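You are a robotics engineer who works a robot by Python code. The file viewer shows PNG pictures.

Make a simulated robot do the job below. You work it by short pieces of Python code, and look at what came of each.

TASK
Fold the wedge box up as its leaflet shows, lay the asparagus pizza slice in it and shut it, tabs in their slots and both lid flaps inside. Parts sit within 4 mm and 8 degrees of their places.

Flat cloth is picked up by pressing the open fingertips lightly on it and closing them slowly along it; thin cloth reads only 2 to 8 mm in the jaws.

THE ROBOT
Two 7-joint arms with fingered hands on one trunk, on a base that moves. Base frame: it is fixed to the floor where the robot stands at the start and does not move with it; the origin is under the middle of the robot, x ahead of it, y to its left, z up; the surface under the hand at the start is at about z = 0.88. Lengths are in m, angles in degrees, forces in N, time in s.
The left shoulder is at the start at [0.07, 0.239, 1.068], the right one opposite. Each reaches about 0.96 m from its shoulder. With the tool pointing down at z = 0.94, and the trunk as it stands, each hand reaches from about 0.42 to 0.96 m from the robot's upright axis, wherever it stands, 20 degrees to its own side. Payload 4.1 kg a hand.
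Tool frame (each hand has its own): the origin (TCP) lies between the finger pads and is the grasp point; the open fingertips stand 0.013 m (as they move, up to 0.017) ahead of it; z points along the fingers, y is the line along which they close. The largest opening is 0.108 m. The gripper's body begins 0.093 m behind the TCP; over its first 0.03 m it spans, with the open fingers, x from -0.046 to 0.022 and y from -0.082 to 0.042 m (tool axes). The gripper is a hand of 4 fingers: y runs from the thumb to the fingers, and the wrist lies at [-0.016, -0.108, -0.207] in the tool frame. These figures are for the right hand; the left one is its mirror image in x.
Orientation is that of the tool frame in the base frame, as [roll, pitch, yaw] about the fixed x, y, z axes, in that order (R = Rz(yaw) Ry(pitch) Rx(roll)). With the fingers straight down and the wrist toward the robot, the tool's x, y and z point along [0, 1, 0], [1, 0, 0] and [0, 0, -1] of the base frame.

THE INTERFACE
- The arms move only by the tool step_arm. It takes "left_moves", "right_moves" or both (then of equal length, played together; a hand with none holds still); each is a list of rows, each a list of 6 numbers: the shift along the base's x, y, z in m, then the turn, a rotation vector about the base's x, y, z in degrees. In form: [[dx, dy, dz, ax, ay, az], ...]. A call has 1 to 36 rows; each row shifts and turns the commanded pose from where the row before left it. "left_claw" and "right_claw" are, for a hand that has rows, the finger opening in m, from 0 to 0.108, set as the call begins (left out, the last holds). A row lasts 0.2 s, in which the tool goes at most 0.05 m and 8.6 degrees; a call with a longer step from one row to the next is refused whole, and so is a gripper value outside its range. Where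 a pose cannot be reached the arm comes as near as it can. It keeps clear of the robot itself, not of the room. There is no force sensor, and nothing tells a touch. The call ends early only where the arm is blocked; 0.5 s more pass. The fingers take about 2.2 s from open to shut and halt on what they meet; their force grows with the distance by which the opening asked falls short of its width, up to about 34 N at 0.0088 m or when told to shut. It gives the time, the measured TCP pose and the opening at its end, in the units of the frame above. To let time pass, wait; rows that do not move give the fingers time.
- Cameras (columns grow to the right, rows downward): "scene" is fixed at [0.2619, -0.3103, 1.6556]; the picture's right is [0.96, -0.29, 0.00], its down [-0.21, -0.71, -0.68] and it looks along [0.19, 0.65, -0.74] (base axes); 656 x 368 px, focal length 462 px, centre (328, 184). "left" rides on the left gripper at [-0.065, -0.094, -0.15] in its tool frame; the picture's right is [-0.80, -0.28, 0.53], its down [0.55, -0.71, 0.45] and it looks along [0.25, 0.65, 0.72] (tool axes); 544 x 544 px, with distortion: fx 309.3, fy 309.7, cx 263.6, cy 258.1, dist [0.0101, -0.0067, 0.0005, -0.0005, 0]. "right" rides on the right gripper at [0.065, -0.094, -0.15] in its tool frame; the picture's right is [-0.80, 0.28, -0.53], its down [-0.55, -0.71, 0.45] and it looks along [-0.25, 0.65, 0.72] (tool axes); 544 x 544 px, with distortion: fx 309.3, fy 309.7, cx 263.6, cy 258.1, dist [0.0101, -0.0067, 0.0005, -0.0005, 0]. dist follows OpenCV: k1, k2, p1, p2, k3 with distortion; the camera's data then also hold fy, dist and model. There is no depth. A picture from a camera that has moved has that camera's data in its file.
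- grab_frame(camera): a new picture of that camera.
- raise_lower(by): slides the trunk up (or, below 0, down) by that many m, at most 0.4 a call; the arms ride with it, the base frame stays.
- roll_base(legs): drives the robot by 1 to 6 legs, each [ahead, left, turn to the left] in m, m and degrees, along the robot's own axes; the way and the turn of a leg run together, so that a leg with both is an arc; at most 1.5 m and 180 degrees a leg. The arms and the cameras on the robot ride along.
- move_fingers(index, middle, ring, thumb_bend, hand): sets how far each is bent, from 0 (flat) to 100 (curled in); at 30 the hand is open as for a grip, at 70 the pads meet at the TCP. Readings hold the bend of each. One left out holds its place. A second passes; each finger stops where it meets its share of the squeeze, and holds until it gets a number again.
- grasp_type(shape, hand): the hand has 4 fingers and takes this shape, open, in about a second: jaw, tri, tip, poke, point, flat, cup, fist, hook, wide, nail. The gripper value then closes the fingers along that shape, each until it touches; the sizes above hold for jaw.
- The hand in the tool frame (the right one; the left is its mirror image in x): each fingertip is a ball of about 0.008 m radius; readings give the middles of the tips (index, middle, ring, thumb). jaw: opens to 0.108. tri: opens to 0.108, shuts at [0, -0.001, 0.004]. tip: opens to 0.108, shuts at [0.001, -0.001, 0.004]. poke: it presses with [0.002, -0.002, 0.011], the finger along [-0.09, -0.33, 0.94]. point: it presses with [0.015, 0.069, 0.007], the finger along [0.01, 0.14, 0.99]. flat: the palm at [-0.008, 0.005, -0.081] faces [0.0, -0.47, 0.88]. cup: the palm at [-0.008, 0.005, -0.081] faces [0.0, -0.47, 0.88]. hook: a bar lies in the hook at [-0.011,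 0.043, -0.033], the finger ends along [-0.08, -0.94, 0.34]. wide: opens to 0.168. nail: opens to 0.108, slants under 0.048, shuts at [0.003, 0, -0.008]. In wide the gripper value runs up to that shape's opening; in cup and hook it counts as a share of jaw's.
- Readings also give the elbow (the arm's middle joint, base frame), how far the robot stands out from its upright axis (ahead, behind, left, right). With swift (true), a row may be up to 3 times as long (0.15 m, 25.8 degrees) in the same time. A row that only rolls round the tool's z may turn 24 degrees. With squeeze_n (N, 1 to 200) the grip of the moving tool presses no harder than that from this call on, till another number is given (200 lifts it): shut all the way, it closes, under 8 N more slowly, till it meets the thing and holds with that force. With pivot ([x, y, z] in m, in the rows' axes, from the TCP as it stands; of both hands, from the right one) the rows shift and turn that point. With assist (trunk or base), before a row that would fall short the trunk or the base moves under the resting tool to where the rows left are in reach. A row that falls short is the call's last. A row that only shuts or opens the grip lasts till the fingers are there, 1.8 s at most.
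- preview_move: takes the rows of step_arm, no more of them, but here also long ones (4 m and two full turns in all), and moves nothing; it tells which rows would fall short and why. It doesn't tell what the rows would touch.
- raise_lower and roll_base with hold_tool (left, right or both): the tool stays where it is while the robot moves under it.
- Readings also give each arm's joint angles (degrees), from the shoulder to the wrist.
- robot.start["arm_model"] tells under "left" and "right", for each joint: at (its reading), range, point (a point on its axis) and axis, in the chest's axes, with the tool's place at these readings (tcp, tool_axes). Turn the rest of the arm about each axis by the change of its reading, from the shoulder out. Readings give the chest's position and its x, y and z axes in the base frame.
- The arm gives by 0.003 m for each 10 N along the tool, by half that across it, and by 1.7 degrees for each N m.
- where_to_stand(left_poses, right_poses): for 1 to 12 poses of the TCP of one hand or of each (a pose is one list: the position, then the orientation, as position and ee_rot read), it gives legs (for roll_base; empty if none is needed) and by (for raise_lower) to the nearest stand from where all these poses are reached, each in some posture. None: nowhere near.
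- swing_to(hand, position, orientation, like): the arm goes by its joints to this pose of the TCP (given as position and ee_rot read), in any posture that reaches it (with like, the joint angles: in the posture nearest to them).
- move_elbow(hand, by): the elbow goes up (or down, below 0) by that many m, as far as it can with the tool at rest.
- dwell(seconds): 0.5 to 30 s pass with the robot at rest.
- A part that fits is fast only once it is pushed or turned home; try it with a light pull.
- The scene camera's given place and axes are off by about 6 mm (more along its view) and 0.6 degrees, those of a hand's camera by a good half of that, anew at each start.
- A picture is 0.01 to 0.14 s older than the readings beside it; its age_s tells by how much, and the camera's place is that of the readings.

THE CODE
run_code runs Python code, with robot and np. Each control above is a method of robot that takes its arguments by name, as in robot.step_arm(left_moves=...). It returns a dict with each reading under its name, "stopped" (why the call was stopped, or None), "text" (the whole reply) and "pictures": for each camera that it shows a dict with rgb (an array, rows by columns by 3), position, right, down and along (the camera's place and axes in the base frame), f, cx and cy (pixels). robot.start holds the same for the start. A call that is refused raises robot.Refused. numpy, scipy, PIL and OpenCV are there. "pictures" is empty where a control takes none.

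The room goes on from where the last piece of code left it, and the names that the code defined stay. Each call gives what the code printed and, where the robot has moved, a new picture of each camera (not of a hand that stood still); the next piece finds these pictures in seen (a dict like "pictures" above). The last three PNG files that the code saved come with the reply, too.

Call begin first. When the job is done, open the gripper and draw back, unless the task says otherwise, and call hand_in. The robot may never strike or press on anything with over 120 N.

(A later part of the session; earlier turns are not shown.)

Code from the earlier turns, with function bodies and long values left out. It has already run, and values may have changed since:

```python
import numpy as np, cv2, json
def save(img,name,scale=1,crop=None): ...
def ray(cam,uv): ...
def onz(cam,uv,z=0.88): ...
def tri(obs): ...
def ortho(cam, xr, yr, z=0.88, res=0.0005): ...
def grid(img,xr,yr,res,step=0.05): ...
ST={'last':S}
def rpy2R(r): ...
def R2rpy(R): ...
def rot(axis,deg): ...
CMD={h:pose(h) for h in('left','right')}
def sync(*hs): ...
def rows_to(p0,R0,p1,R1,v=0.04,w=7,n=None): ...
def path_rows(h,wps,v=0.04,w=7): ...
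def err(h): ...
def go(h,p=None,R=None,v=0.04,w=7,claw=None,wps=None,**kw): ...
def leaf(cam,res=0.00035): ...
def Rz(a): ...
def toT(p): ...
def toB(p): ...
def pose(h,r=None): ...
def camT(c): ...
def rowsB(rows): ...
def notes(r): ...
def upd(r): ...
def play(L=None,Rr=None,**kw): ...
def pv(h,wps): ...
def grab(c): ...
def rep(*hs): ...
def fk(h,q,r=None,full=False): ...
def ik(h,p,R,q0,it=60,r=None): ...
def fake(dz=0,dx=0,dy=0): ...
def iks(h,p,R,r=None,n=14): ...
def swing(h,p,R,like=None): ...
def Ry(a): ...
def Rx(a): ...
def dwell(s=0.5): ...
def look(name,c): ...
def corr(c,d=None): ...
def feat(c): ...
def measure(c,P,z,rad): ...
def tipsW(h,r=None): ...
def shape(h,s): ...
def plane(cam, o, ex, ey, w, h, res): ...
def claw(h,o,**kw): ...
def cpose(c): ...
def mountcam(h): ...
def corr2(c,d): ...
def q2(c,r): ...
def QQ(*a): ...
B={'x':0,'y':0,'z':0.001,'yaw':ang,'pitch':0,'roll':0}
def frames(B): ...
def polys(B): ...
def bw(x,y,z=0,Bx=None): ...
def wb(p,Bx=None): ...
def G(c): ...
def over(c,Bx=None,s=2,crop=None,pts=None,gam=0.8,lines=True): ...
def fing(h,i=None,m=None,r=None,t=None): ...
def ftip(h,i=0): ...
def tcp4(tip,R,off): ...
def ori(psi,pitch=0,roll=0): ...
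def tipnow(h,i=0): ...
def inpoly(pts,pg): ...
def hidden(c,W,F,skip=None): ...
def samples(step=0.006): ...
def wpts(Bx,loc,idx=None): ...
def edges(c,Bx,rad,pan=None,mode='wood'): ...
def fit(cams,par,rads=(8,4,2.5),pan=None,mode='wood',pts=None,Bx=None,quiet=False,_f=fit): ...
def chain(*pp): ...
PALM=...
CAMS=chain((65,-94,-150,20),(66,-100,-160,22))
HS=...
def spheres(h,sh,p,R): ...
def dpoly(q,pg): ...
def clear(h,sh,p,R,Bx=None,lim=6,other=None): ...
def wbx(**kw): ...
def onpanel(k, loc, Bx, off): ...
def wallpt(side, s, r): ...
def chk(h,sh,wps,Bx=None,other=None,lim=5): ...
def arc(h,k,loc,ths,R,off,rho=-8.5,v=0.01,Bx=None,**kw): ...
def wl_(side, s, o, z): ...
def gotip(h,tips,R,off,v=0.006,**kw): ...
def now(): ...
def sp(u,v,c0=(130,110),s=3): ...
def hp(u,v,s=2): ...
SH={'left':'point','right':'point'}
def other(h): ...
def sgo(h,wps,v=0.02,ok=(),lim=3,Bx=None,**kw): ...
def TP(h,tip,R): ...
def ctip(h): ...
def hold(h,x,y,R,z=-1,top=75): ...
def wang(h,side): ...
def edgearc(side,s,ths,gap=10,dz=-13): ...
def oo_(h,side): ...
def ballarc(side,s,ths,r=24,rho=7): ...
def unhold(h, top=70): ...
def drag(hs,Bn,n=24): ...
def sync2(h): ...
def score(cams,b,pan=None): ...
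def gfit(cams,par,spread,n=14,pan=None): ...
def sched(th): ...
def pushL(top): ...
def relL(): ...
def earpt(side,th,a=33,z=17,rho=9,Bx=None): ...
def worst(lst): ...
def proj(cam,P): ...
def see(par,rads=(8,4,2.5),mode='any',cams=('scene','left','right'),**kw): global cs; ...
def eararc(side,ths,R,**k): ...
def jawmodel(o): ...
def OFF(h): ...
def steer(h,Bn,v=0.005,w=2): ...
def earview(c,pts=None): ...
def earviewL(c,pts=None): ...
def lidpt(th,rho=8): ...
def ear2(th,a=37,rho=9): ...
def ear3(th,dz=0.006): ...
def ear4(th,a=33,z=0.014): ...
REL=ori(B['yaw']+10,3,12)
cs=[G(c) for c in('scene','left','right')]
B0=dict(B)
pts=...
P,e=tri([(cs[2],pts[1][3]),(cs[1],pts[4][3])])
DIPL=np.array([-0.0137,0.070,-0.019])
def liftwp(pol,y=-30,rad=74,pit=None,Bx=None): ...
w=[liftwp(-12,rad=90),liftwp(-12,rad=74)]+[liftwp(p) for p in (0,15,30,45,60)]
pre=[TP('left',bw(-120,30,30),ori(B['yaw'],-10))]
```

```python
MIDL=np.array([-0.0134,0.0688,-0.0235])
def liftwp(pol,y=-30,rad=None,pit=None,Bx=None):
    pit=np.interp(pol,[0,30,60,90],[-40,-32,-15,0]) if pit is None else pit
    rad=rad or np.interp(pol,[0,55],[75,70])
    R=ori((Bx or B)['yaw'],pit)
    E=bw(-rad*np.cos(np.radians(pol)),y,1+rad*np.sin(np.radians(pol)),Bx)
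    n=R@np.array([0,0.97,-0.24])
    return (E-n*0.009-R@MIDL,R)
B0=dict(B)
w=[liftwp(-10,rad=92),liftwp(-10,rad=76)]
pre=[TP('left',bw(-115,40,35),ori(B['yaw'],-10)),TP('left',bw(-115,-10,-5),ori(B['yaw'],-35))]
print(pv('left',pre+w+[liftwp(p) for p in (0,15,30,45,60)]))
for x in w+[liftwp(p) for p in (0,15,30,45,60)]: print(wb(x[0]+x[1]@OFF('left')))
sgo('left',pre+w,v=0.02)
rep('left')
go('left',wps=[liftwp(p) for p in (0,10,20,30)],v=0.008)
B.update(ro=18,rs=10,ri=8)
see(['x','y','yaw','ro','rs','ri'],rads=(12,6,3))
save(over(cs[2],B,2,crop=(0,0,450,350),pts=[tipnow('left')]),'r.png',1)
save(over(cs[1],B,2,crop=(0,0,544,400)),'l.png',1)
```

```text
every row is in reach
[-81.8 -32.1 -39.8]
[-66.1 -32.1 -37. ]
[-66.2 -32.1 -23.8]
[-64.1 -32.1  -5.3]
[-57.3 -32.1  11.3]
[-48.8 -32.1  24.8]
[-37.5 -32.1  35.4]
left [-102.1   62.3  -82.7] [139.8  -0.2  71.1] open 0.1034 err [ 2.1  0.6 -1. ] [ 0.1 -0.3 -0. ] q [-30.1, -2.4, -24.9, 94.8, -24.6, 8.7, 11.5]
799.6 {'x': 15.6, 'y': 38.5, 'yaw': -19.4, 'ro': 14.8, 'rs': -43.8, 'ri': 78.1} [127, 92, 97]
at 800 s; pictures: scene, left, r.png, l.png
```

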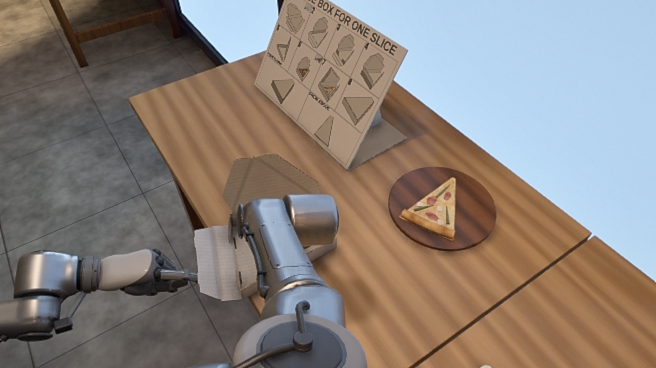

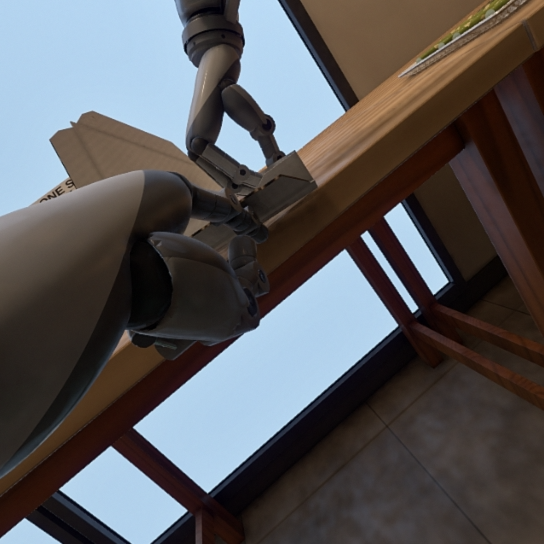

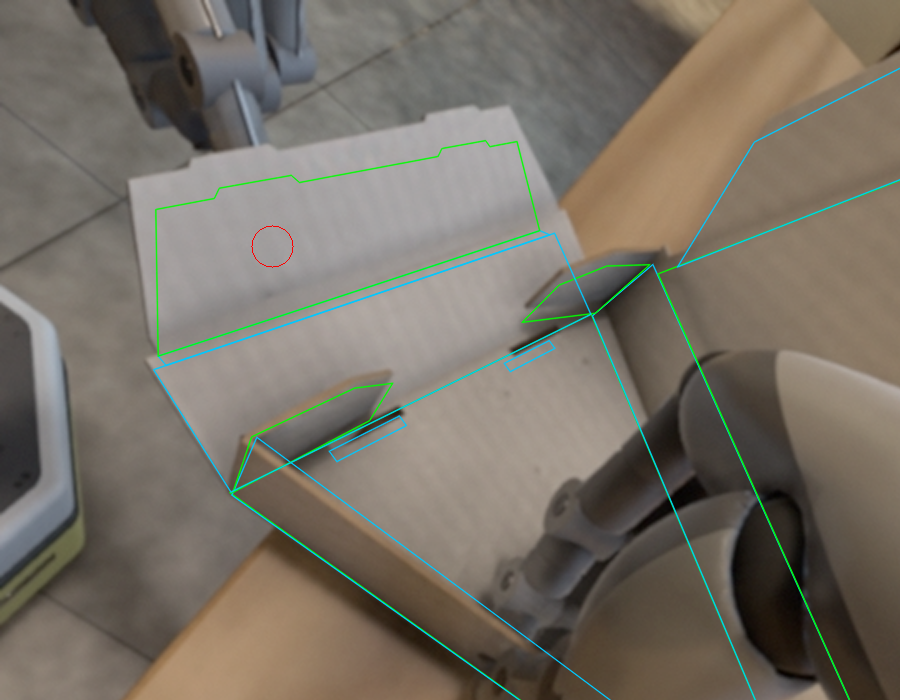

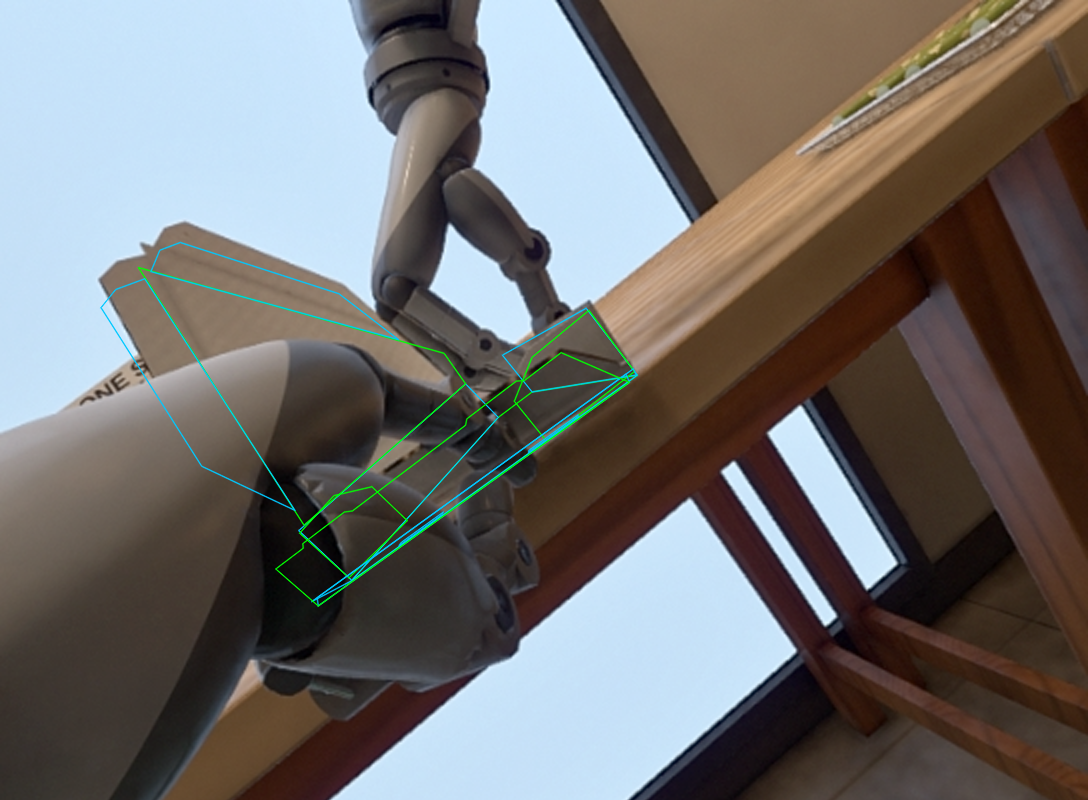

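```python
B.update(B0);B.update(ro=18,rs=10,ri=8)
pts=[(cs[2],'ri',10,(128/2,181/2)),(cs[2],'ri',1,(510/2,106/2)),(cs[2],'ro',2,(147/2,360/2)),(cs[2],'ro',1,(566/2,212/2)),(cs[2],'el',1,(665/2,248/2))]
fit(cs,['x','y','z','yaw','roll','pitch','ro','ri','wr'],rads=(10,6,3),mode='any',pts=pts)
save(over(cs[2],B,2,crop=(0,0,450,350),pts=[tipnow('left')]),'r.png',1)
save(over(cs[1],B,2,crop=(0,0,544,400)),'l.png',1)
```

```text
{'x': 14.8, 'y': 38.5, 'z': 5.6, 'yaw': -19.4, 'roll': 2.5, 'pitch': 0.7, 'ro': 17.0, 'ri': 3.7, 'wr': 92.8} [139, 139, 107]
at 800 s; pictures: r.png, l.png
```

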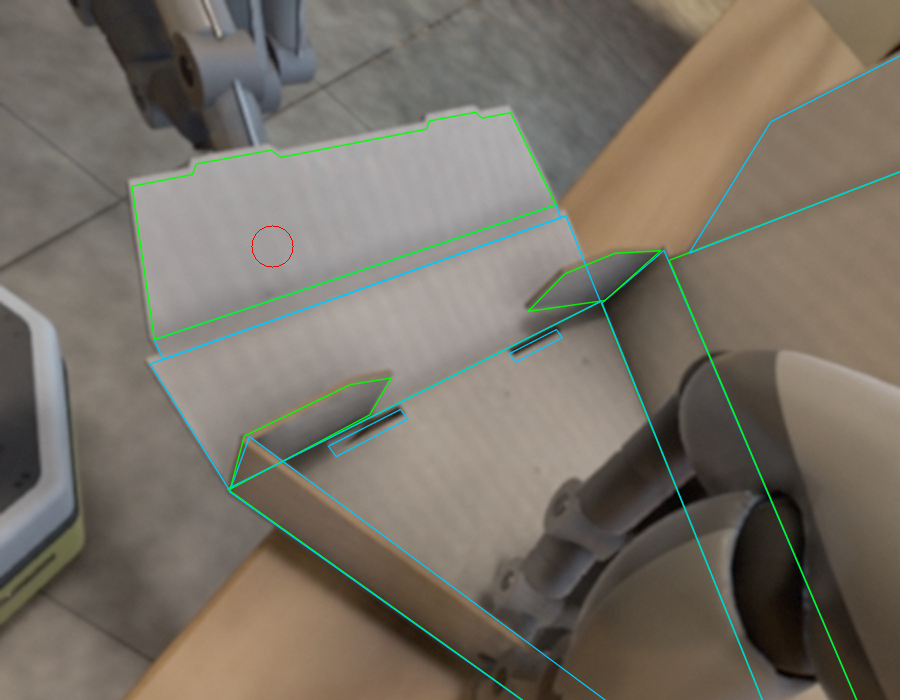

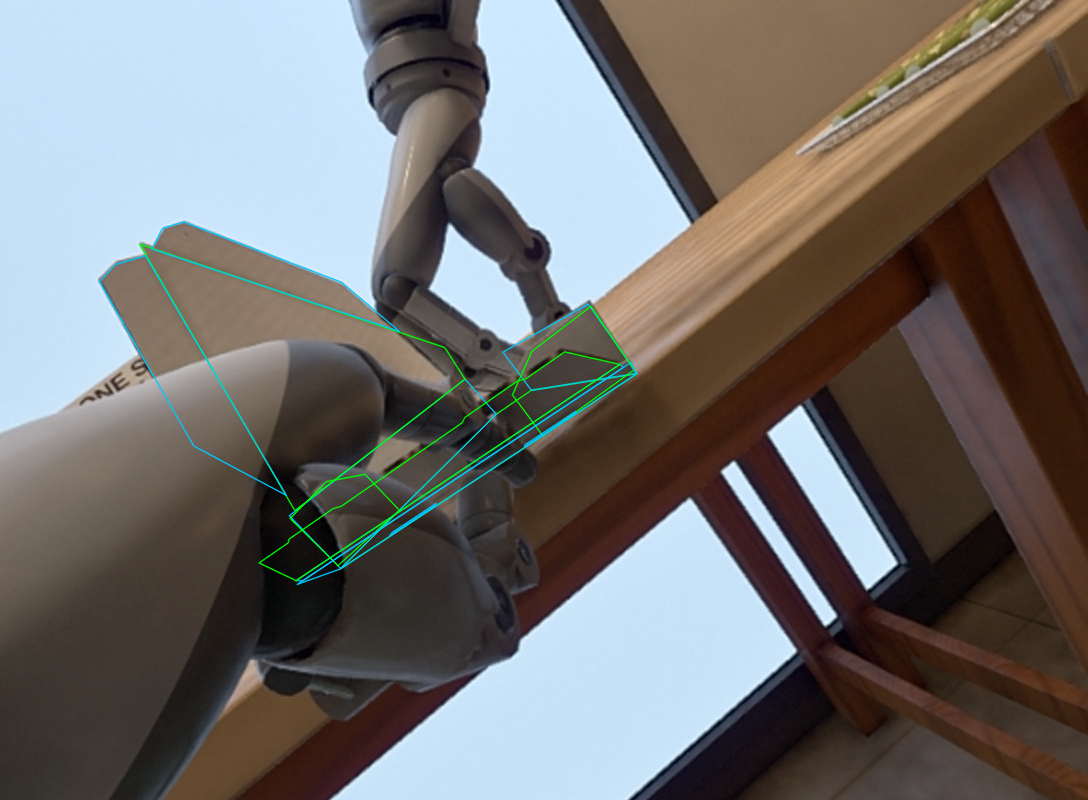

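```python
go('left',wps=[liftwp(p,Bx=B0) for p in (40,50,60)],v=0.008)
B.update(ro=43,rs=14,ri=10)
PARS=['x','y','z','yaw','roll','pitch','ro','ri']
cs=[G(c) for c in('scene','left','right')];gfit(cs,PARS,{'ro':10,'ri':10,'roll':2},n=6)
go('left',wps=[liftwp(p,Bx=B0) for p in (68,76)],v=0.008)
B['ro']+=15
cs=[G(c) for c in('scene','left','right')];gfit(cs,PARS,{'ro':10,'ri':10,'roll':2},n=6)
print(wb(tipnow('left')))
save(over(cs[2],B,2,crop=(0,0,450,350),pts=[tipnow('left')]),'r.png',1)
save(over(cs[1],B,2,crop=(0,0,544,400)),'l.png',1)
```

```text
{'x': 17.0, 'y': 39.3, 'z': 5.4, 'yaw': -19.5, 'roll': 4.0, 'pitch': 0.5, 'ro': 47.2, 'ri': -13.2} [151, 139, 98]
{'x': 17.3, 'y': 39.3, 'z': 3.2, 'yaw': -20.1, 'roll': 3.4, 'pitch': 0.8, 'ro': 64.6, 'ri': -9.4} [150, 126, 117]
[-24.9 -32.4  40.2]
at 803 s; pictures: scene, left, r.png, l.png
```

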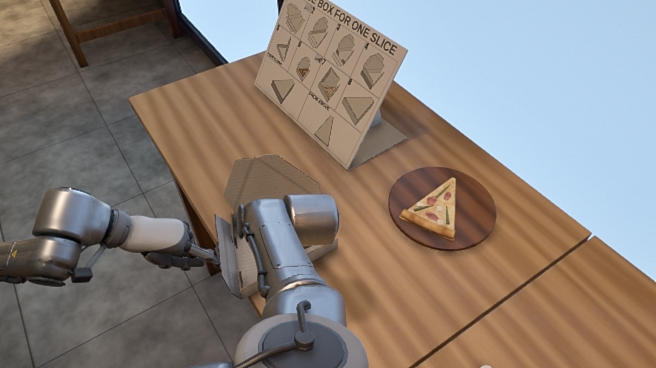

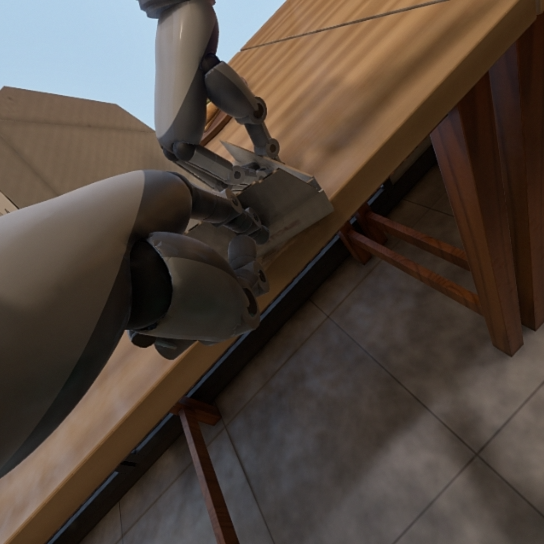

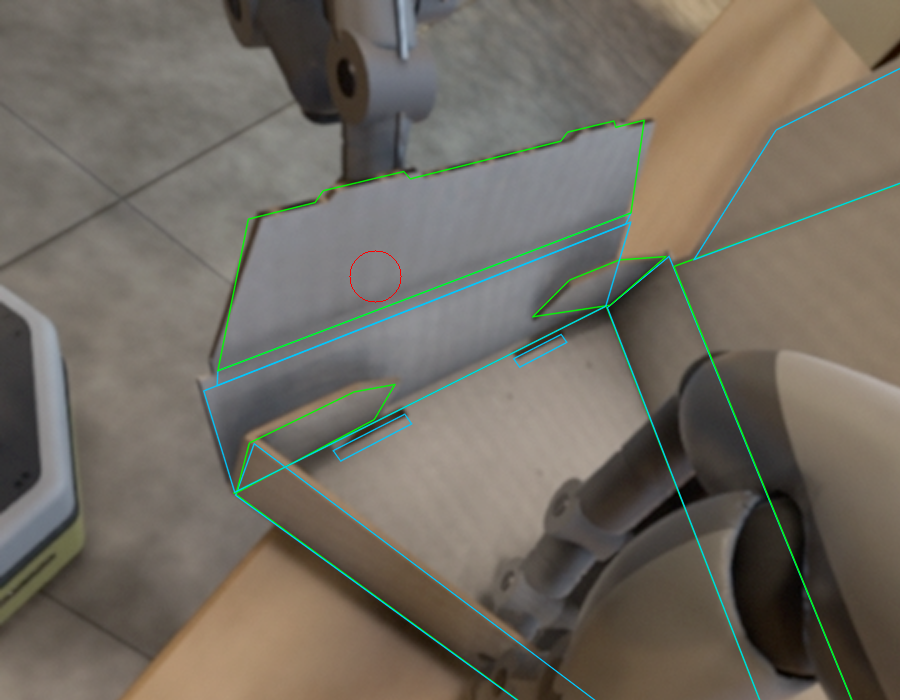

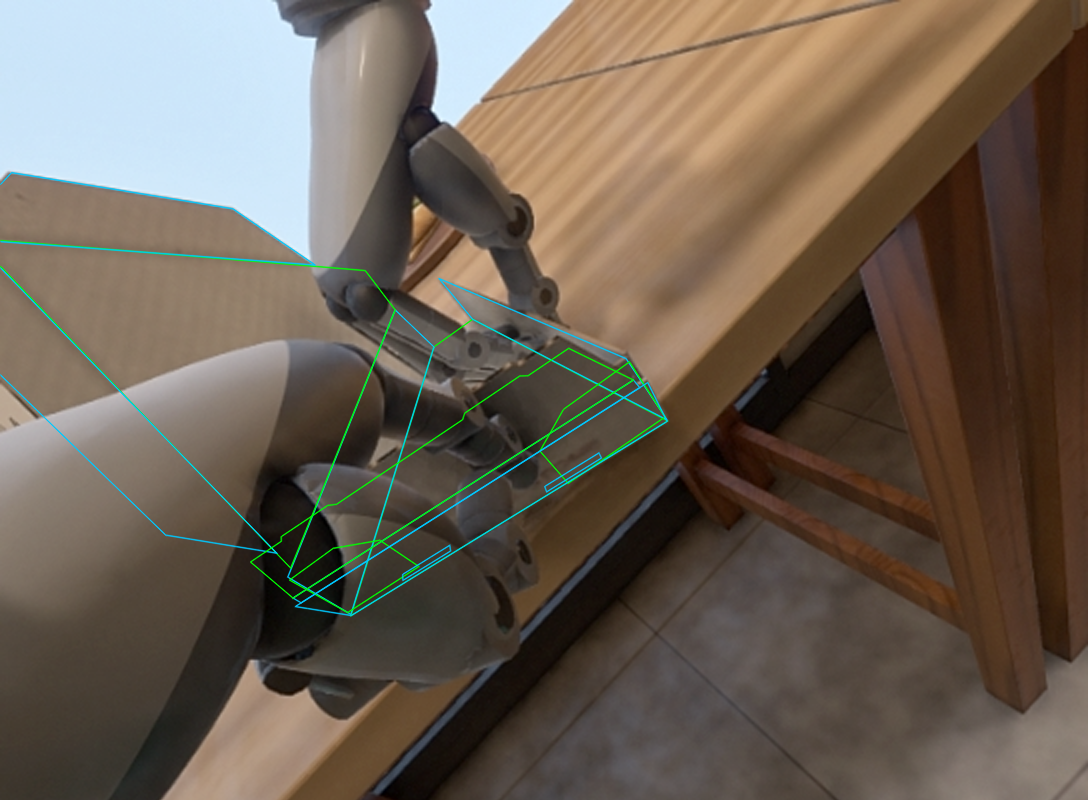

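```python
R1=ori(B0['yaw'],0)
go('left',wps=[TP('left',bw(-15,-32,46,B0),ori(B0['yaw'],-3)),TP('left',bw(-5,-32,49,B0),R1)],v=0.005)
B.update(ro=85,rs=8,ri=6,z=0.002,roll=1,pitch=0,el=107)
cs=[G(c) for c in('scene','left','right')];gfit(cs,PARS,{'ro':6,'ri':10,'roll':2},n=6)
print(wb(tipnow('left')),err('left'))
save(over(cs[2],B,2,crop=(0,0,450,350),pts=[tipnow('left')]),'r.png',1)
save(over(cs[2],B,2,crop=(0,0,450,350),lines=False),'r2.png',1)
save(over(cs[1],B,2,crop=(0,0,544,400)),'l.png',1)
```

```text
{'x': 18.7, 'y': 40.8, 'z': 3.1, 'yaw': -20.4, 'roll': 4.1, 'pitch': 1.3, 'ro': 90.6, 'ri': 10.8} [150, 129, 123]
[-11.  -34.5  46.2] (array([-0.4,  0.7, -1.9]), array([-0. , -0.1, -0.1]))
at 804 s; pictures: scene, left, r.png, r2.png, l.png
```

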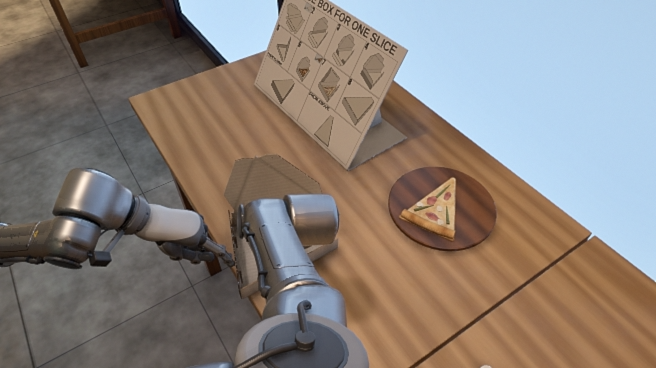

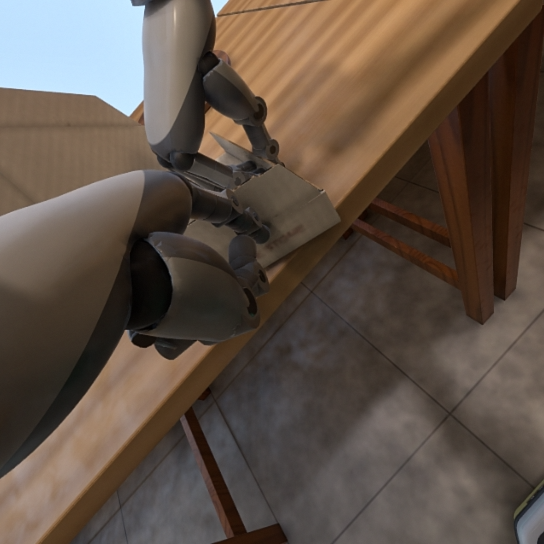

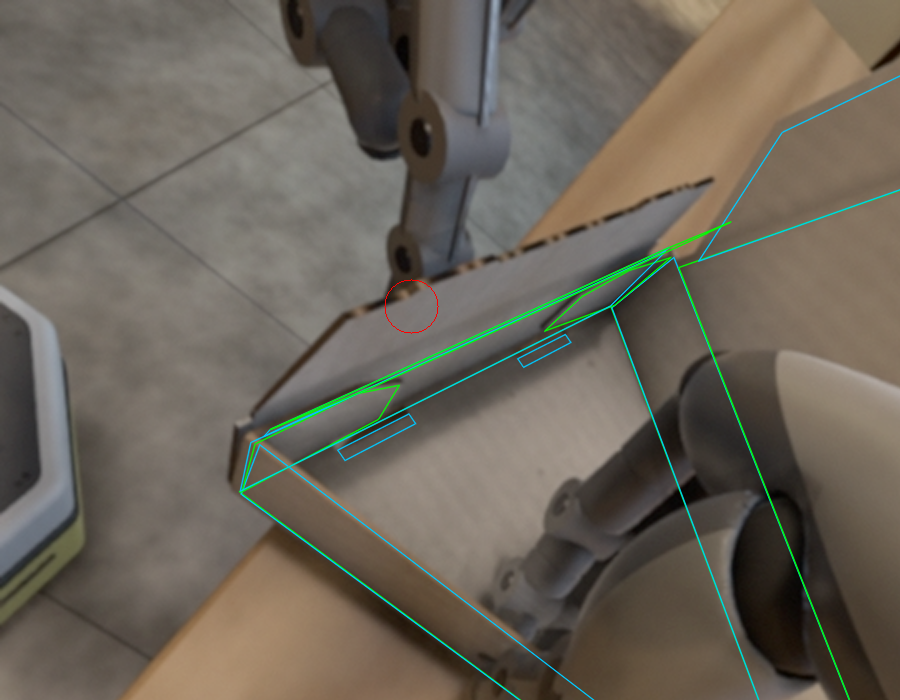

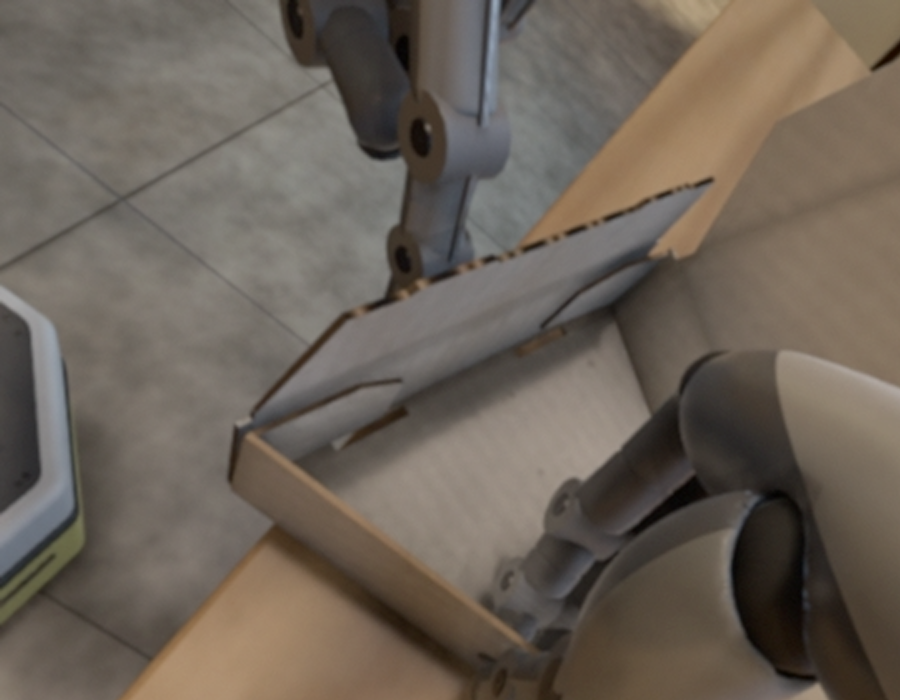

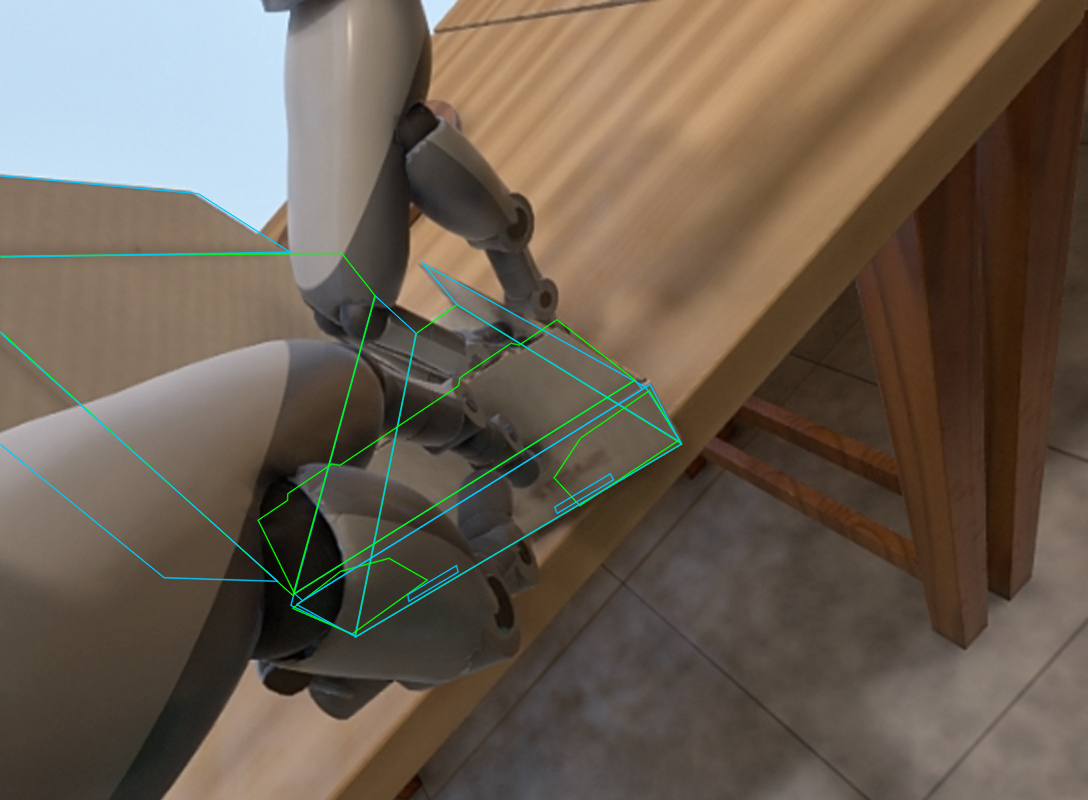

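```python
go('left',wps=[TP('left',bw(-15,-32,46,B0),ori(B0['yaw'],-3))]+[liftwp(p,Bx=B0) for p in (76,62,48)]+[TP('left',bw(-75,-30,25,B0),ori(B0['yaw'],-20)),TP('left',bw(-100,-20,40,B0),ori(B0['yaw'],-15))],v=0.012)
shape('left','jaw');SH['left']='jaw108'
claw('left',0.04);SH['left']='jaw40'
B.update(B0);B.update(ro=45,rs=0,ri=0,el=107)
cs=[G(c) for c in('scene','left','right')];gfit(cs,['x','y','yaw','ro','ri','el','er'],{'ro':12,'ri':5,'x':0.004},n=8)
print(np.round(np.array(ST['last']['left_fingertips'])*1000,1),ST['last']['left_opening'])
save(over(cs[2],B,2,crop=(0,0,450,350)),'r.png',1)
save(over(cs[1],B,2,crop=(0,0,544,400)),'l.png',1)
```

```text
{'x': 11.6, 'y': 39.1, 'yaw': -19.3, 'ro': 55.6, 'ri': -1.3, 'el': 119.4, 'er': 118.5} [139, 170, 99]
[[ -8.3  28.    4.6]
 [  9.6  27.6   3.6]
 [ 27.   27.5  -0.2]
 [  2.3 -28.1   3.3]] 0.0399
at 810 s; pictures: scene, left, r.png, l.png
```

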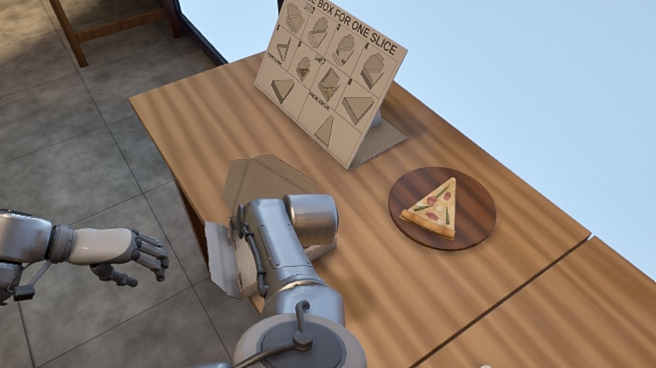

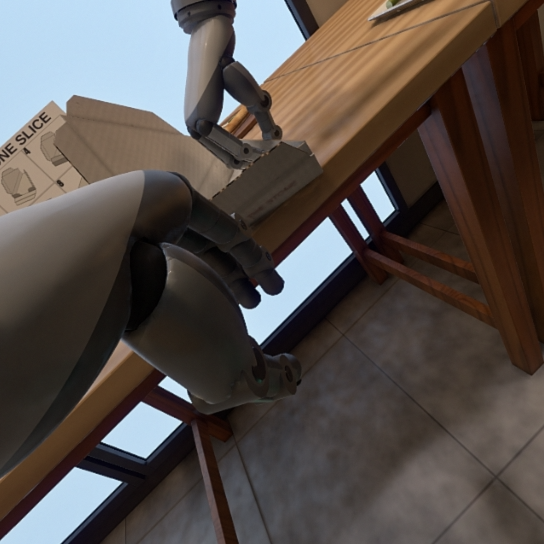

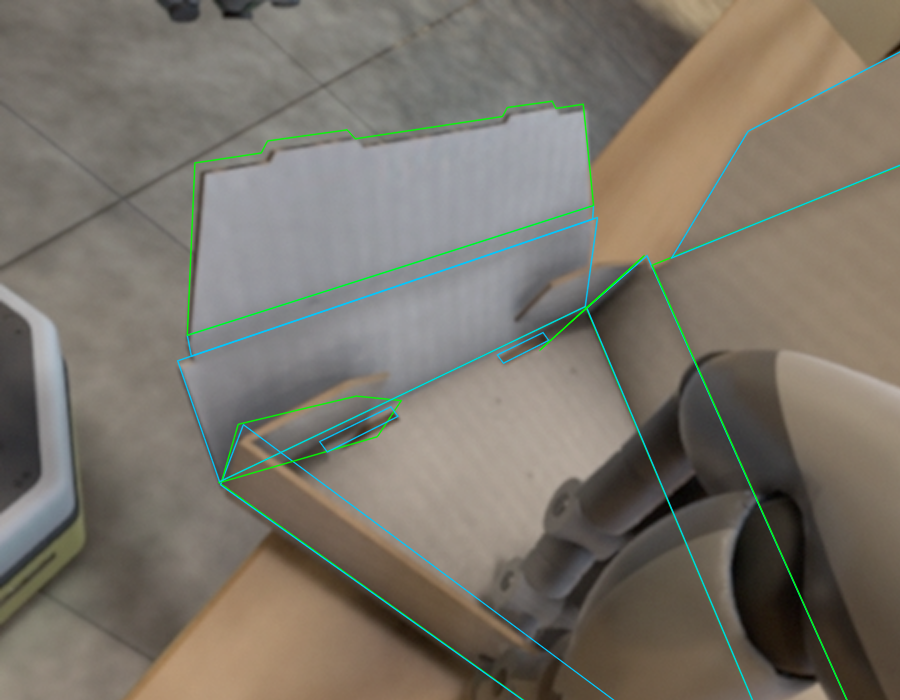

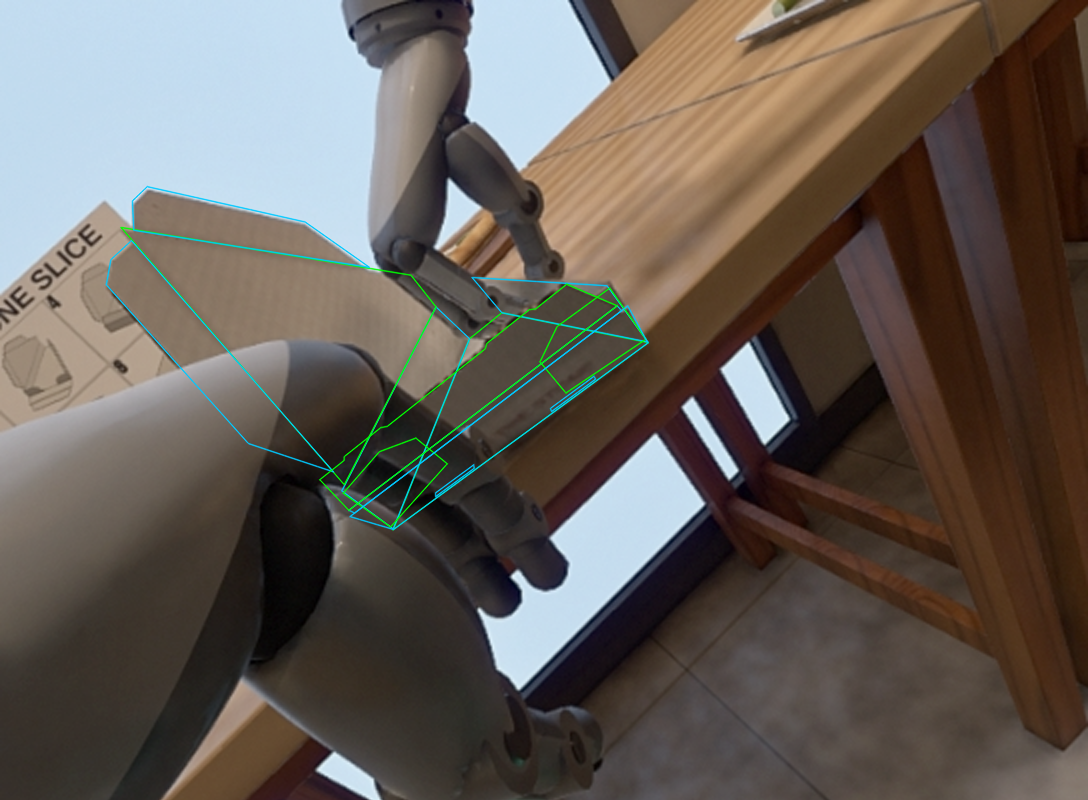

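```python
B.update(er=106,el=102,ro=57,ri=0,rs=0)
pts=[(cs[2],'ri',10,(204/2,173/2)),(cs[2],'ri',1,(583/2,111/2)),(cs[2],'ro',2,(178/2,361/2)),(cs[2],'ro',3,(221/2,483/2)),(cs[2],'wr',1,(241/2,439/2)),(cs[2],'er',2,(388/2,375/2)),(cs[2],'el',4,(518/2,320/2)),(cs[2],'el',3,(550/2,286/2))]
fit(cs,['x','y','yaw','ro','ri','wr','wl','er','el'],rads=(4,2.5),mode='any',pts=pts)
for (c,k,i,uv) in pts: print(k,i,np.round(proj(c,polys(B)[k][i])[0]-uv,1))
save(over(cs[2],B,2,crop=(0,0,450,350)),'r.png',1)
FO=np.array([0,0.028,0.004])
def rollpt(phi,d=21,rho=9,ro=90,fr=0.55):
    b=wbx(x=0,y=0,yaw=0,z=0.001,roll=0,pitch=0,ro=ro,rs=phi*fr,ri=phi*(1-fr))
    return onpanel('ri',(-41.7-d,0),b,-rho)*1000,b
def jwp(xz,pit,y=0,fo=FO,Bx=None):
    R=ori((Bx or B)['yaw'],pit);return (bw(xz[0],y,xz[-1],Bx)-R@fo,R)
for ro,phi,pit in [(57,0,-25),(75,5,-25),(90,15,-25),(90,45,-20),(90,70,-15),(90,90,-15),(90,120,-12),(90,135,-10),(90,160,-5)]:
    p,b=rollpt(phi,ro=ro);w=jwp(p,pit);bb=wbx(ro=ro,rs=b['rs'],ri=b['ri'])
    print(ro,phi,np.round(p,1),'thumb',wb(w[0]+w[1]@[0,-0.028,0.003]),clear('left','jaw40',*w,bb,3,other('left')))
```

```text
{'x': 11.6, 'y': 38.7, 'yaw': -19.2, 'ro': 56.1, 'ri': -2.6, 'wr': 91.7, 'wl': 81.4, 'er': 111.9, 'el': 104.9} [133, 168, 100]
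ri 10 [-6. -5.]
ri 1 [-1.  -3.9]
ro 2 [-0.8  0.3]
ro 3 [-1.6 -0.5]
wr 1 [-0.5 -6.3]
er 2 [1.  4.4]
el 4 [1.2 0.8]
el 3 [ 4.  -0.8]
57 0 [-41.7   0.   48.7] thumb [-92.9   0.   25.9] ['idx-ri -8']
75 5 [-23.1  -0.   60.5] thumb [-74.2   0.   37.7] ['idx-ri -8']
90 15 [-2.5  0.  65.3] thumb [-53.7   0.   42.5] ['idx-ri -5']
90 45 [10.6 -0.  63.4] thumb [-42.3   0.   45.2] ['idx-ri 0']
90 70 [19.8 -0.  57.2] thumb [-34.5   0.   43.7] ['idx-ri -0', 'idx-other.idx 9', 'idx-other.palm 10']
90 90 [24.9 -0.  49.9] thumb [-29.5   0.   36.4] ['idx-ri -1', 'idx-other.idx 4', 'idx-other.palm 8']
90 120 [27.3  0.  37. ] thumb [-27.6   0.   26.3] ['idx-ri -1', 'idx-other.idx 0', 'idx-other.palm 10']
90 135 [26.1  0.  30.5] thumb [-29.2   0.   21.8] ['idx-ri -1', 'idx-other.idx 1', 'idx-other.palm 12']
90 160 [20.7  0.  21.1] thumb [-35.1   0.   17.2] ['idx-ri -1', 'idx-other.idx 4', 'idx-other.palm 15']
at 810 s; pictures: r.png
```

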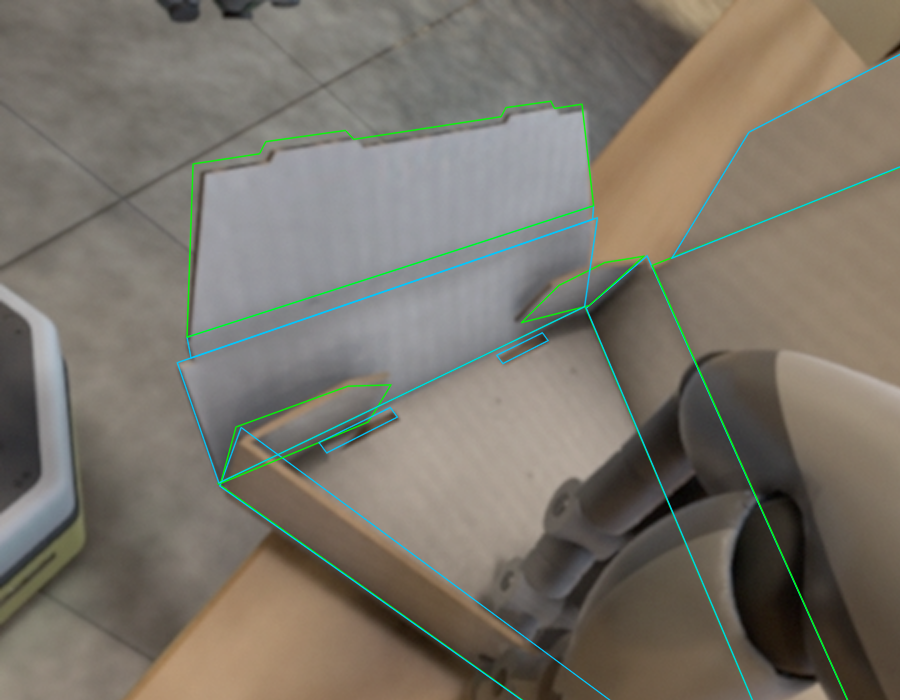

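```python
for y in (10,20,28):
  for pit in (-12,-20):
    L=[]
    for phi in (70,90,120,135,160,175):
        p,b=rollpt(phi);w=jwp(p+[3,0,0],pit,y);bb=wbx(ro=90,rs=b['rs'],ri=b['ri'])
        L.append(clear('left','jaw40',*w,bb,8,other('left')))
    print(y,pit,worst(L))
print(wb(tipsW('right')))
F=spheres('right','jaw0',*CMD['right']);print(wb(F['idx'][0][[0,8,13,16]]))
```

```text
10 -12 {'idx-ri': -1.0, 'idx-other.idx': 1.0, 'idx-other.palm': 8.0, 'idx-base': 6.0}
10 -20 {'idx-ri': -1.0, 'idx-other.idx': 5.0, 'idx-other.palm': 12.0, 'th-table': 7.0, 'idx-base': 6.0, 'idx-ro': 8.0}
20 -12 {'idx-ri': -1.0, 'idx-other.idx': 7.0, 'idx-other.palm': 14.0, 'idx-base': 6.0}
20 -20 {'idx-ri': -1.0, 'idx-other.idx': 11.0, 'idx-other.palm': 18.0, 'th-table': 4.0, 'idx-base': 6.0, 'idx-ro': 8.0}
28 -12 {'idx-ri': -1.0, 'idx-other.idx': 13.0, 'idx-other.palm': 21.0, 'th-table': 7.0, 'idx-base': 6.0}
28 -20 {'idx-ri': -1.0, 'idx-other.idx': 16.0, 'th-table': 2.0, 'idx-base': 6.0, 'idx-ro': 8.0}
[[ 82.1 -52.2  14.4]
 [ 97.3 -45.7  12.5]
 [114.3 -38.4  16.9]
 [ 93.3 -61.   12.2]]
[[ 59.4  -7.4  93.3]
 [ 63.9 -17.8  41.4]
 [ 69.7 -31.5  21.7]
 [ 73.6 -40.5  12.8]]
at 810 s; pictures: none, as the robot has not moved
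```

```python
B0=dict(B);YJ=16
def rw(phi,pit,ro=90,d=23,add=(0,0),Bx=None,y=None,**k):
    p,b=rollpt(phi,d=d,ro=ro,**k);return jwp(p+[add[0],0,add[1]],pit,YJ if y is None else y,Bx=Bx or B0)
pre=[jwp([-100,45],-25,YJ),jwp([-66,42],-25,YJ)]
print(pv('left',pre+[rw(0,-25,57),rw(15,-25),rw(90,-20),rw(160,-10)]))
sgo('left',pre,v=0.02)
go('left',wps=[rw(0,-25,57,add=(-5,-3)),rw(3,-25,68,add=(-3,-1)),rw(5,-25,78),rw(15,-25),rw(30,-23),rw(45,-22)],v=0.006)
B.update(ro=90,rs=20,ri=15,el=108,er=108)
cs=[G(c) for c in('scene','left','right')]
print(wb(tipsW('left'),B0),err('left'),ST['last']['left_opening'])
save(over(cs[2],B,2,crop=(0,0,450,350),pts=tipsW('left')),'r.png',1)
save(over(cs[2],B,2,crop=(0,0,450,350),lines=False),'r2.png',1)
save(over(cs[1],B,2,crop=(100,100,544,400)),'l.png',1)
```

```text
every row is in reach
[[ 11.2   9.4  62.2]
 [ 11.3  27.   62.1]
 [ 10.1  44.2  66.4]
 [-40.   19.3  42.2]] (array([ 0.6,  0.9, -2.2]), array([-0.2, -0.2,  0.2])) 0.0405
at 816 s; pictures: scene, left, r.png, r2.png, l.png
```

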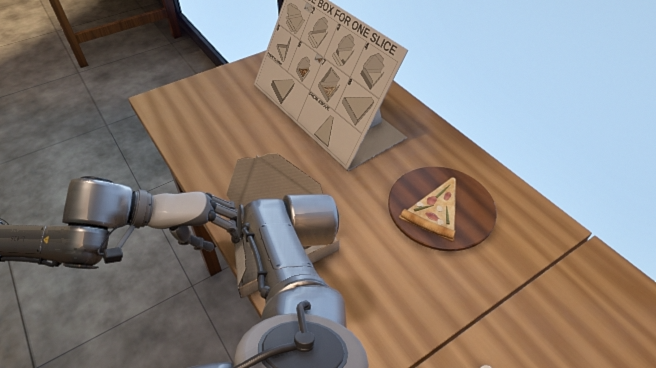

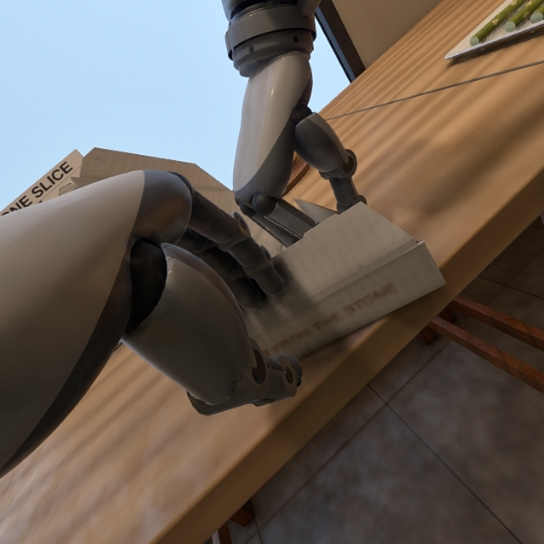

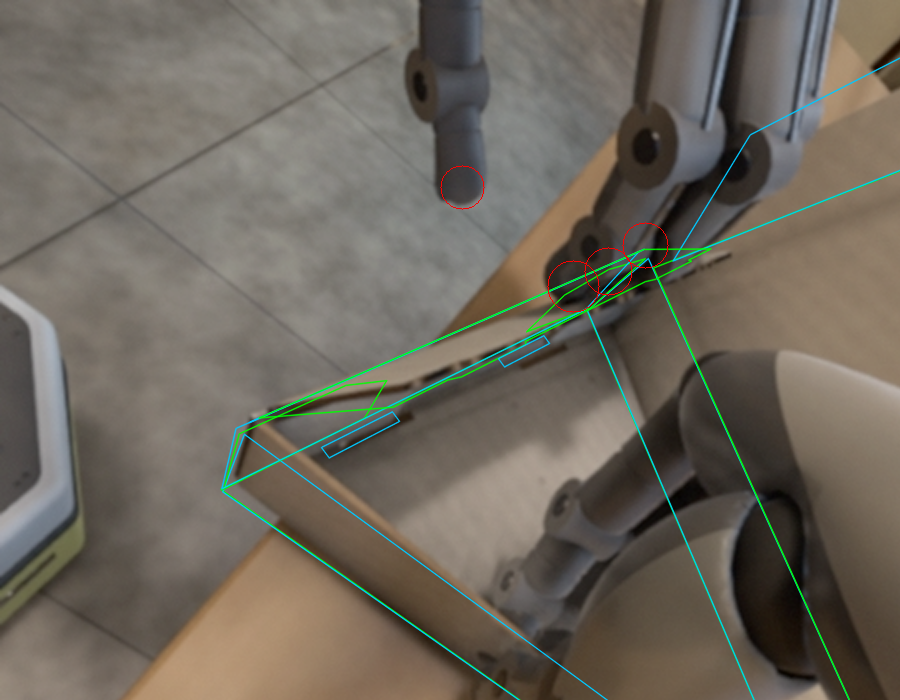

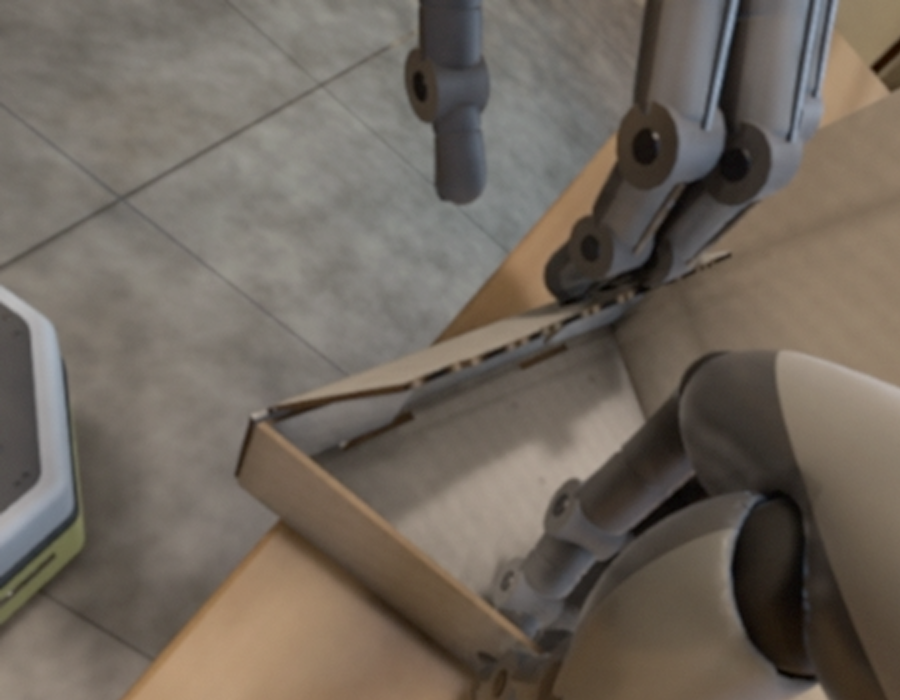

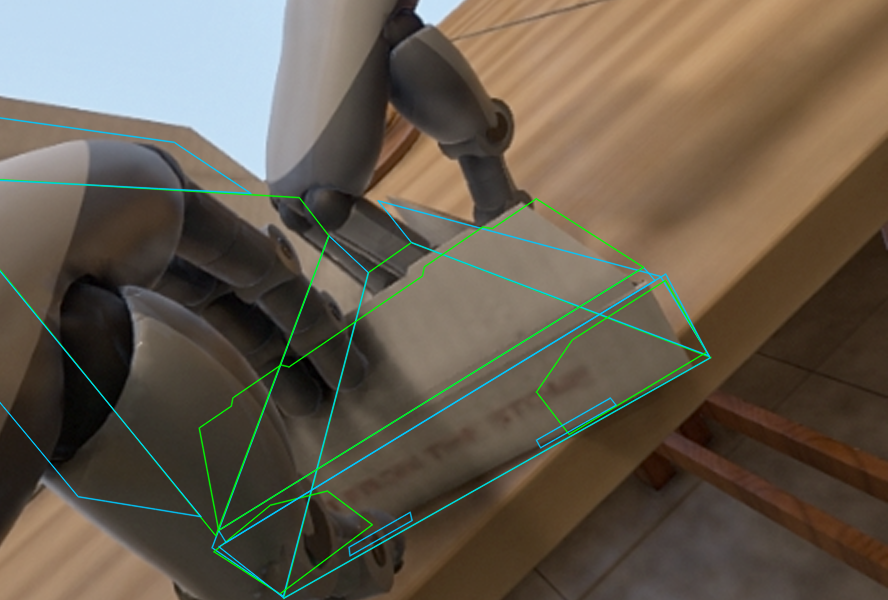

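```python
pts=[(cs[2],'ro',3,(237/2,476/2)),(cs[2],'ro',2,(252/2,415/2)),(cs[2],'ri',10,(410/2,386/2)),(cs[2],'ri',1,(731/2,256/2)),(cs[1],'ro',3,(100+689/2,100+367/2)),(cs[1],'ro',2,(100+645/2,100+283/2)),(cs[1],'ri',10,(100+524/2,100+203/2))]
fit(cs,['x','y','z','yaw','roll','pitch','ro','ri'],rads=(10,5,2.5),mode='any',pts=pts)
for (c,k,i,uv) in pts: print(k,i,np.round(proj(c,polys(B)[k][i])[0]-uv,1))
print(wb(tipsW('left')))
B1=dict(B);YJ=float(wb(CMD['left'][0])[1]);print(YJ)
for phi in (45,60,75,90): 
    w=rw(phi,-20,Bx=B1);print(phi,wb(w[0]+w[1]@FO),clear('left','jaw40',*w,wbx(rs=phi*.55,ri=phi*.45),5,other('left')))
save(over(cs[2],B,2,crop=(0,0,450,350),pts=tipsW('left')),'r.png',1)
save(over(cs[1],B,2,crop=(100,100,544,400)),'l.png',1)
```

```text
{'x': 18.0, 'y': 42.7, 'z': 2.9, 'yaw': -22.7, 'roll': 1.4, 'pitch': 1.0, 'ro': 88.0, 'ri': 11.2} [169, 132, 116]
ro 3 [1.7 0.6]
ro 2 [0.5 0. ]
ri 10 [-5.4 -0.4]
ri 1 [ 2.1 -3.5]
ro 3 [1.2 0.7]
ro 2 [2.6 1.2]
ri 10 [ 1.2 -0.3]
[[  6.2   3.9  62.2]
 [  5.2  21.5  62.1]
 [  3.   38.6  66.4]
 [-45.5  10.7  42.2]]
8.9
45 [12.   8.9 64.9] ['idx-ri -2', 'idx-other.idx 17']
60 [18.2  8.9 61.2] ['idx-ri -3', 'idx-other.idx 11', 'idx-other.palm 15']
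75 [23.2  8.9 56.1] ['idx-ri -3', 'idx-other.idx 7', 'idx-other.palm 12']
90 [26.9  8.9 49.9] ['idx-ri -3', 'idx-other.idx 3', 'idx-other.palm 10']
at 816 s; pictures: r.png, l.png
```

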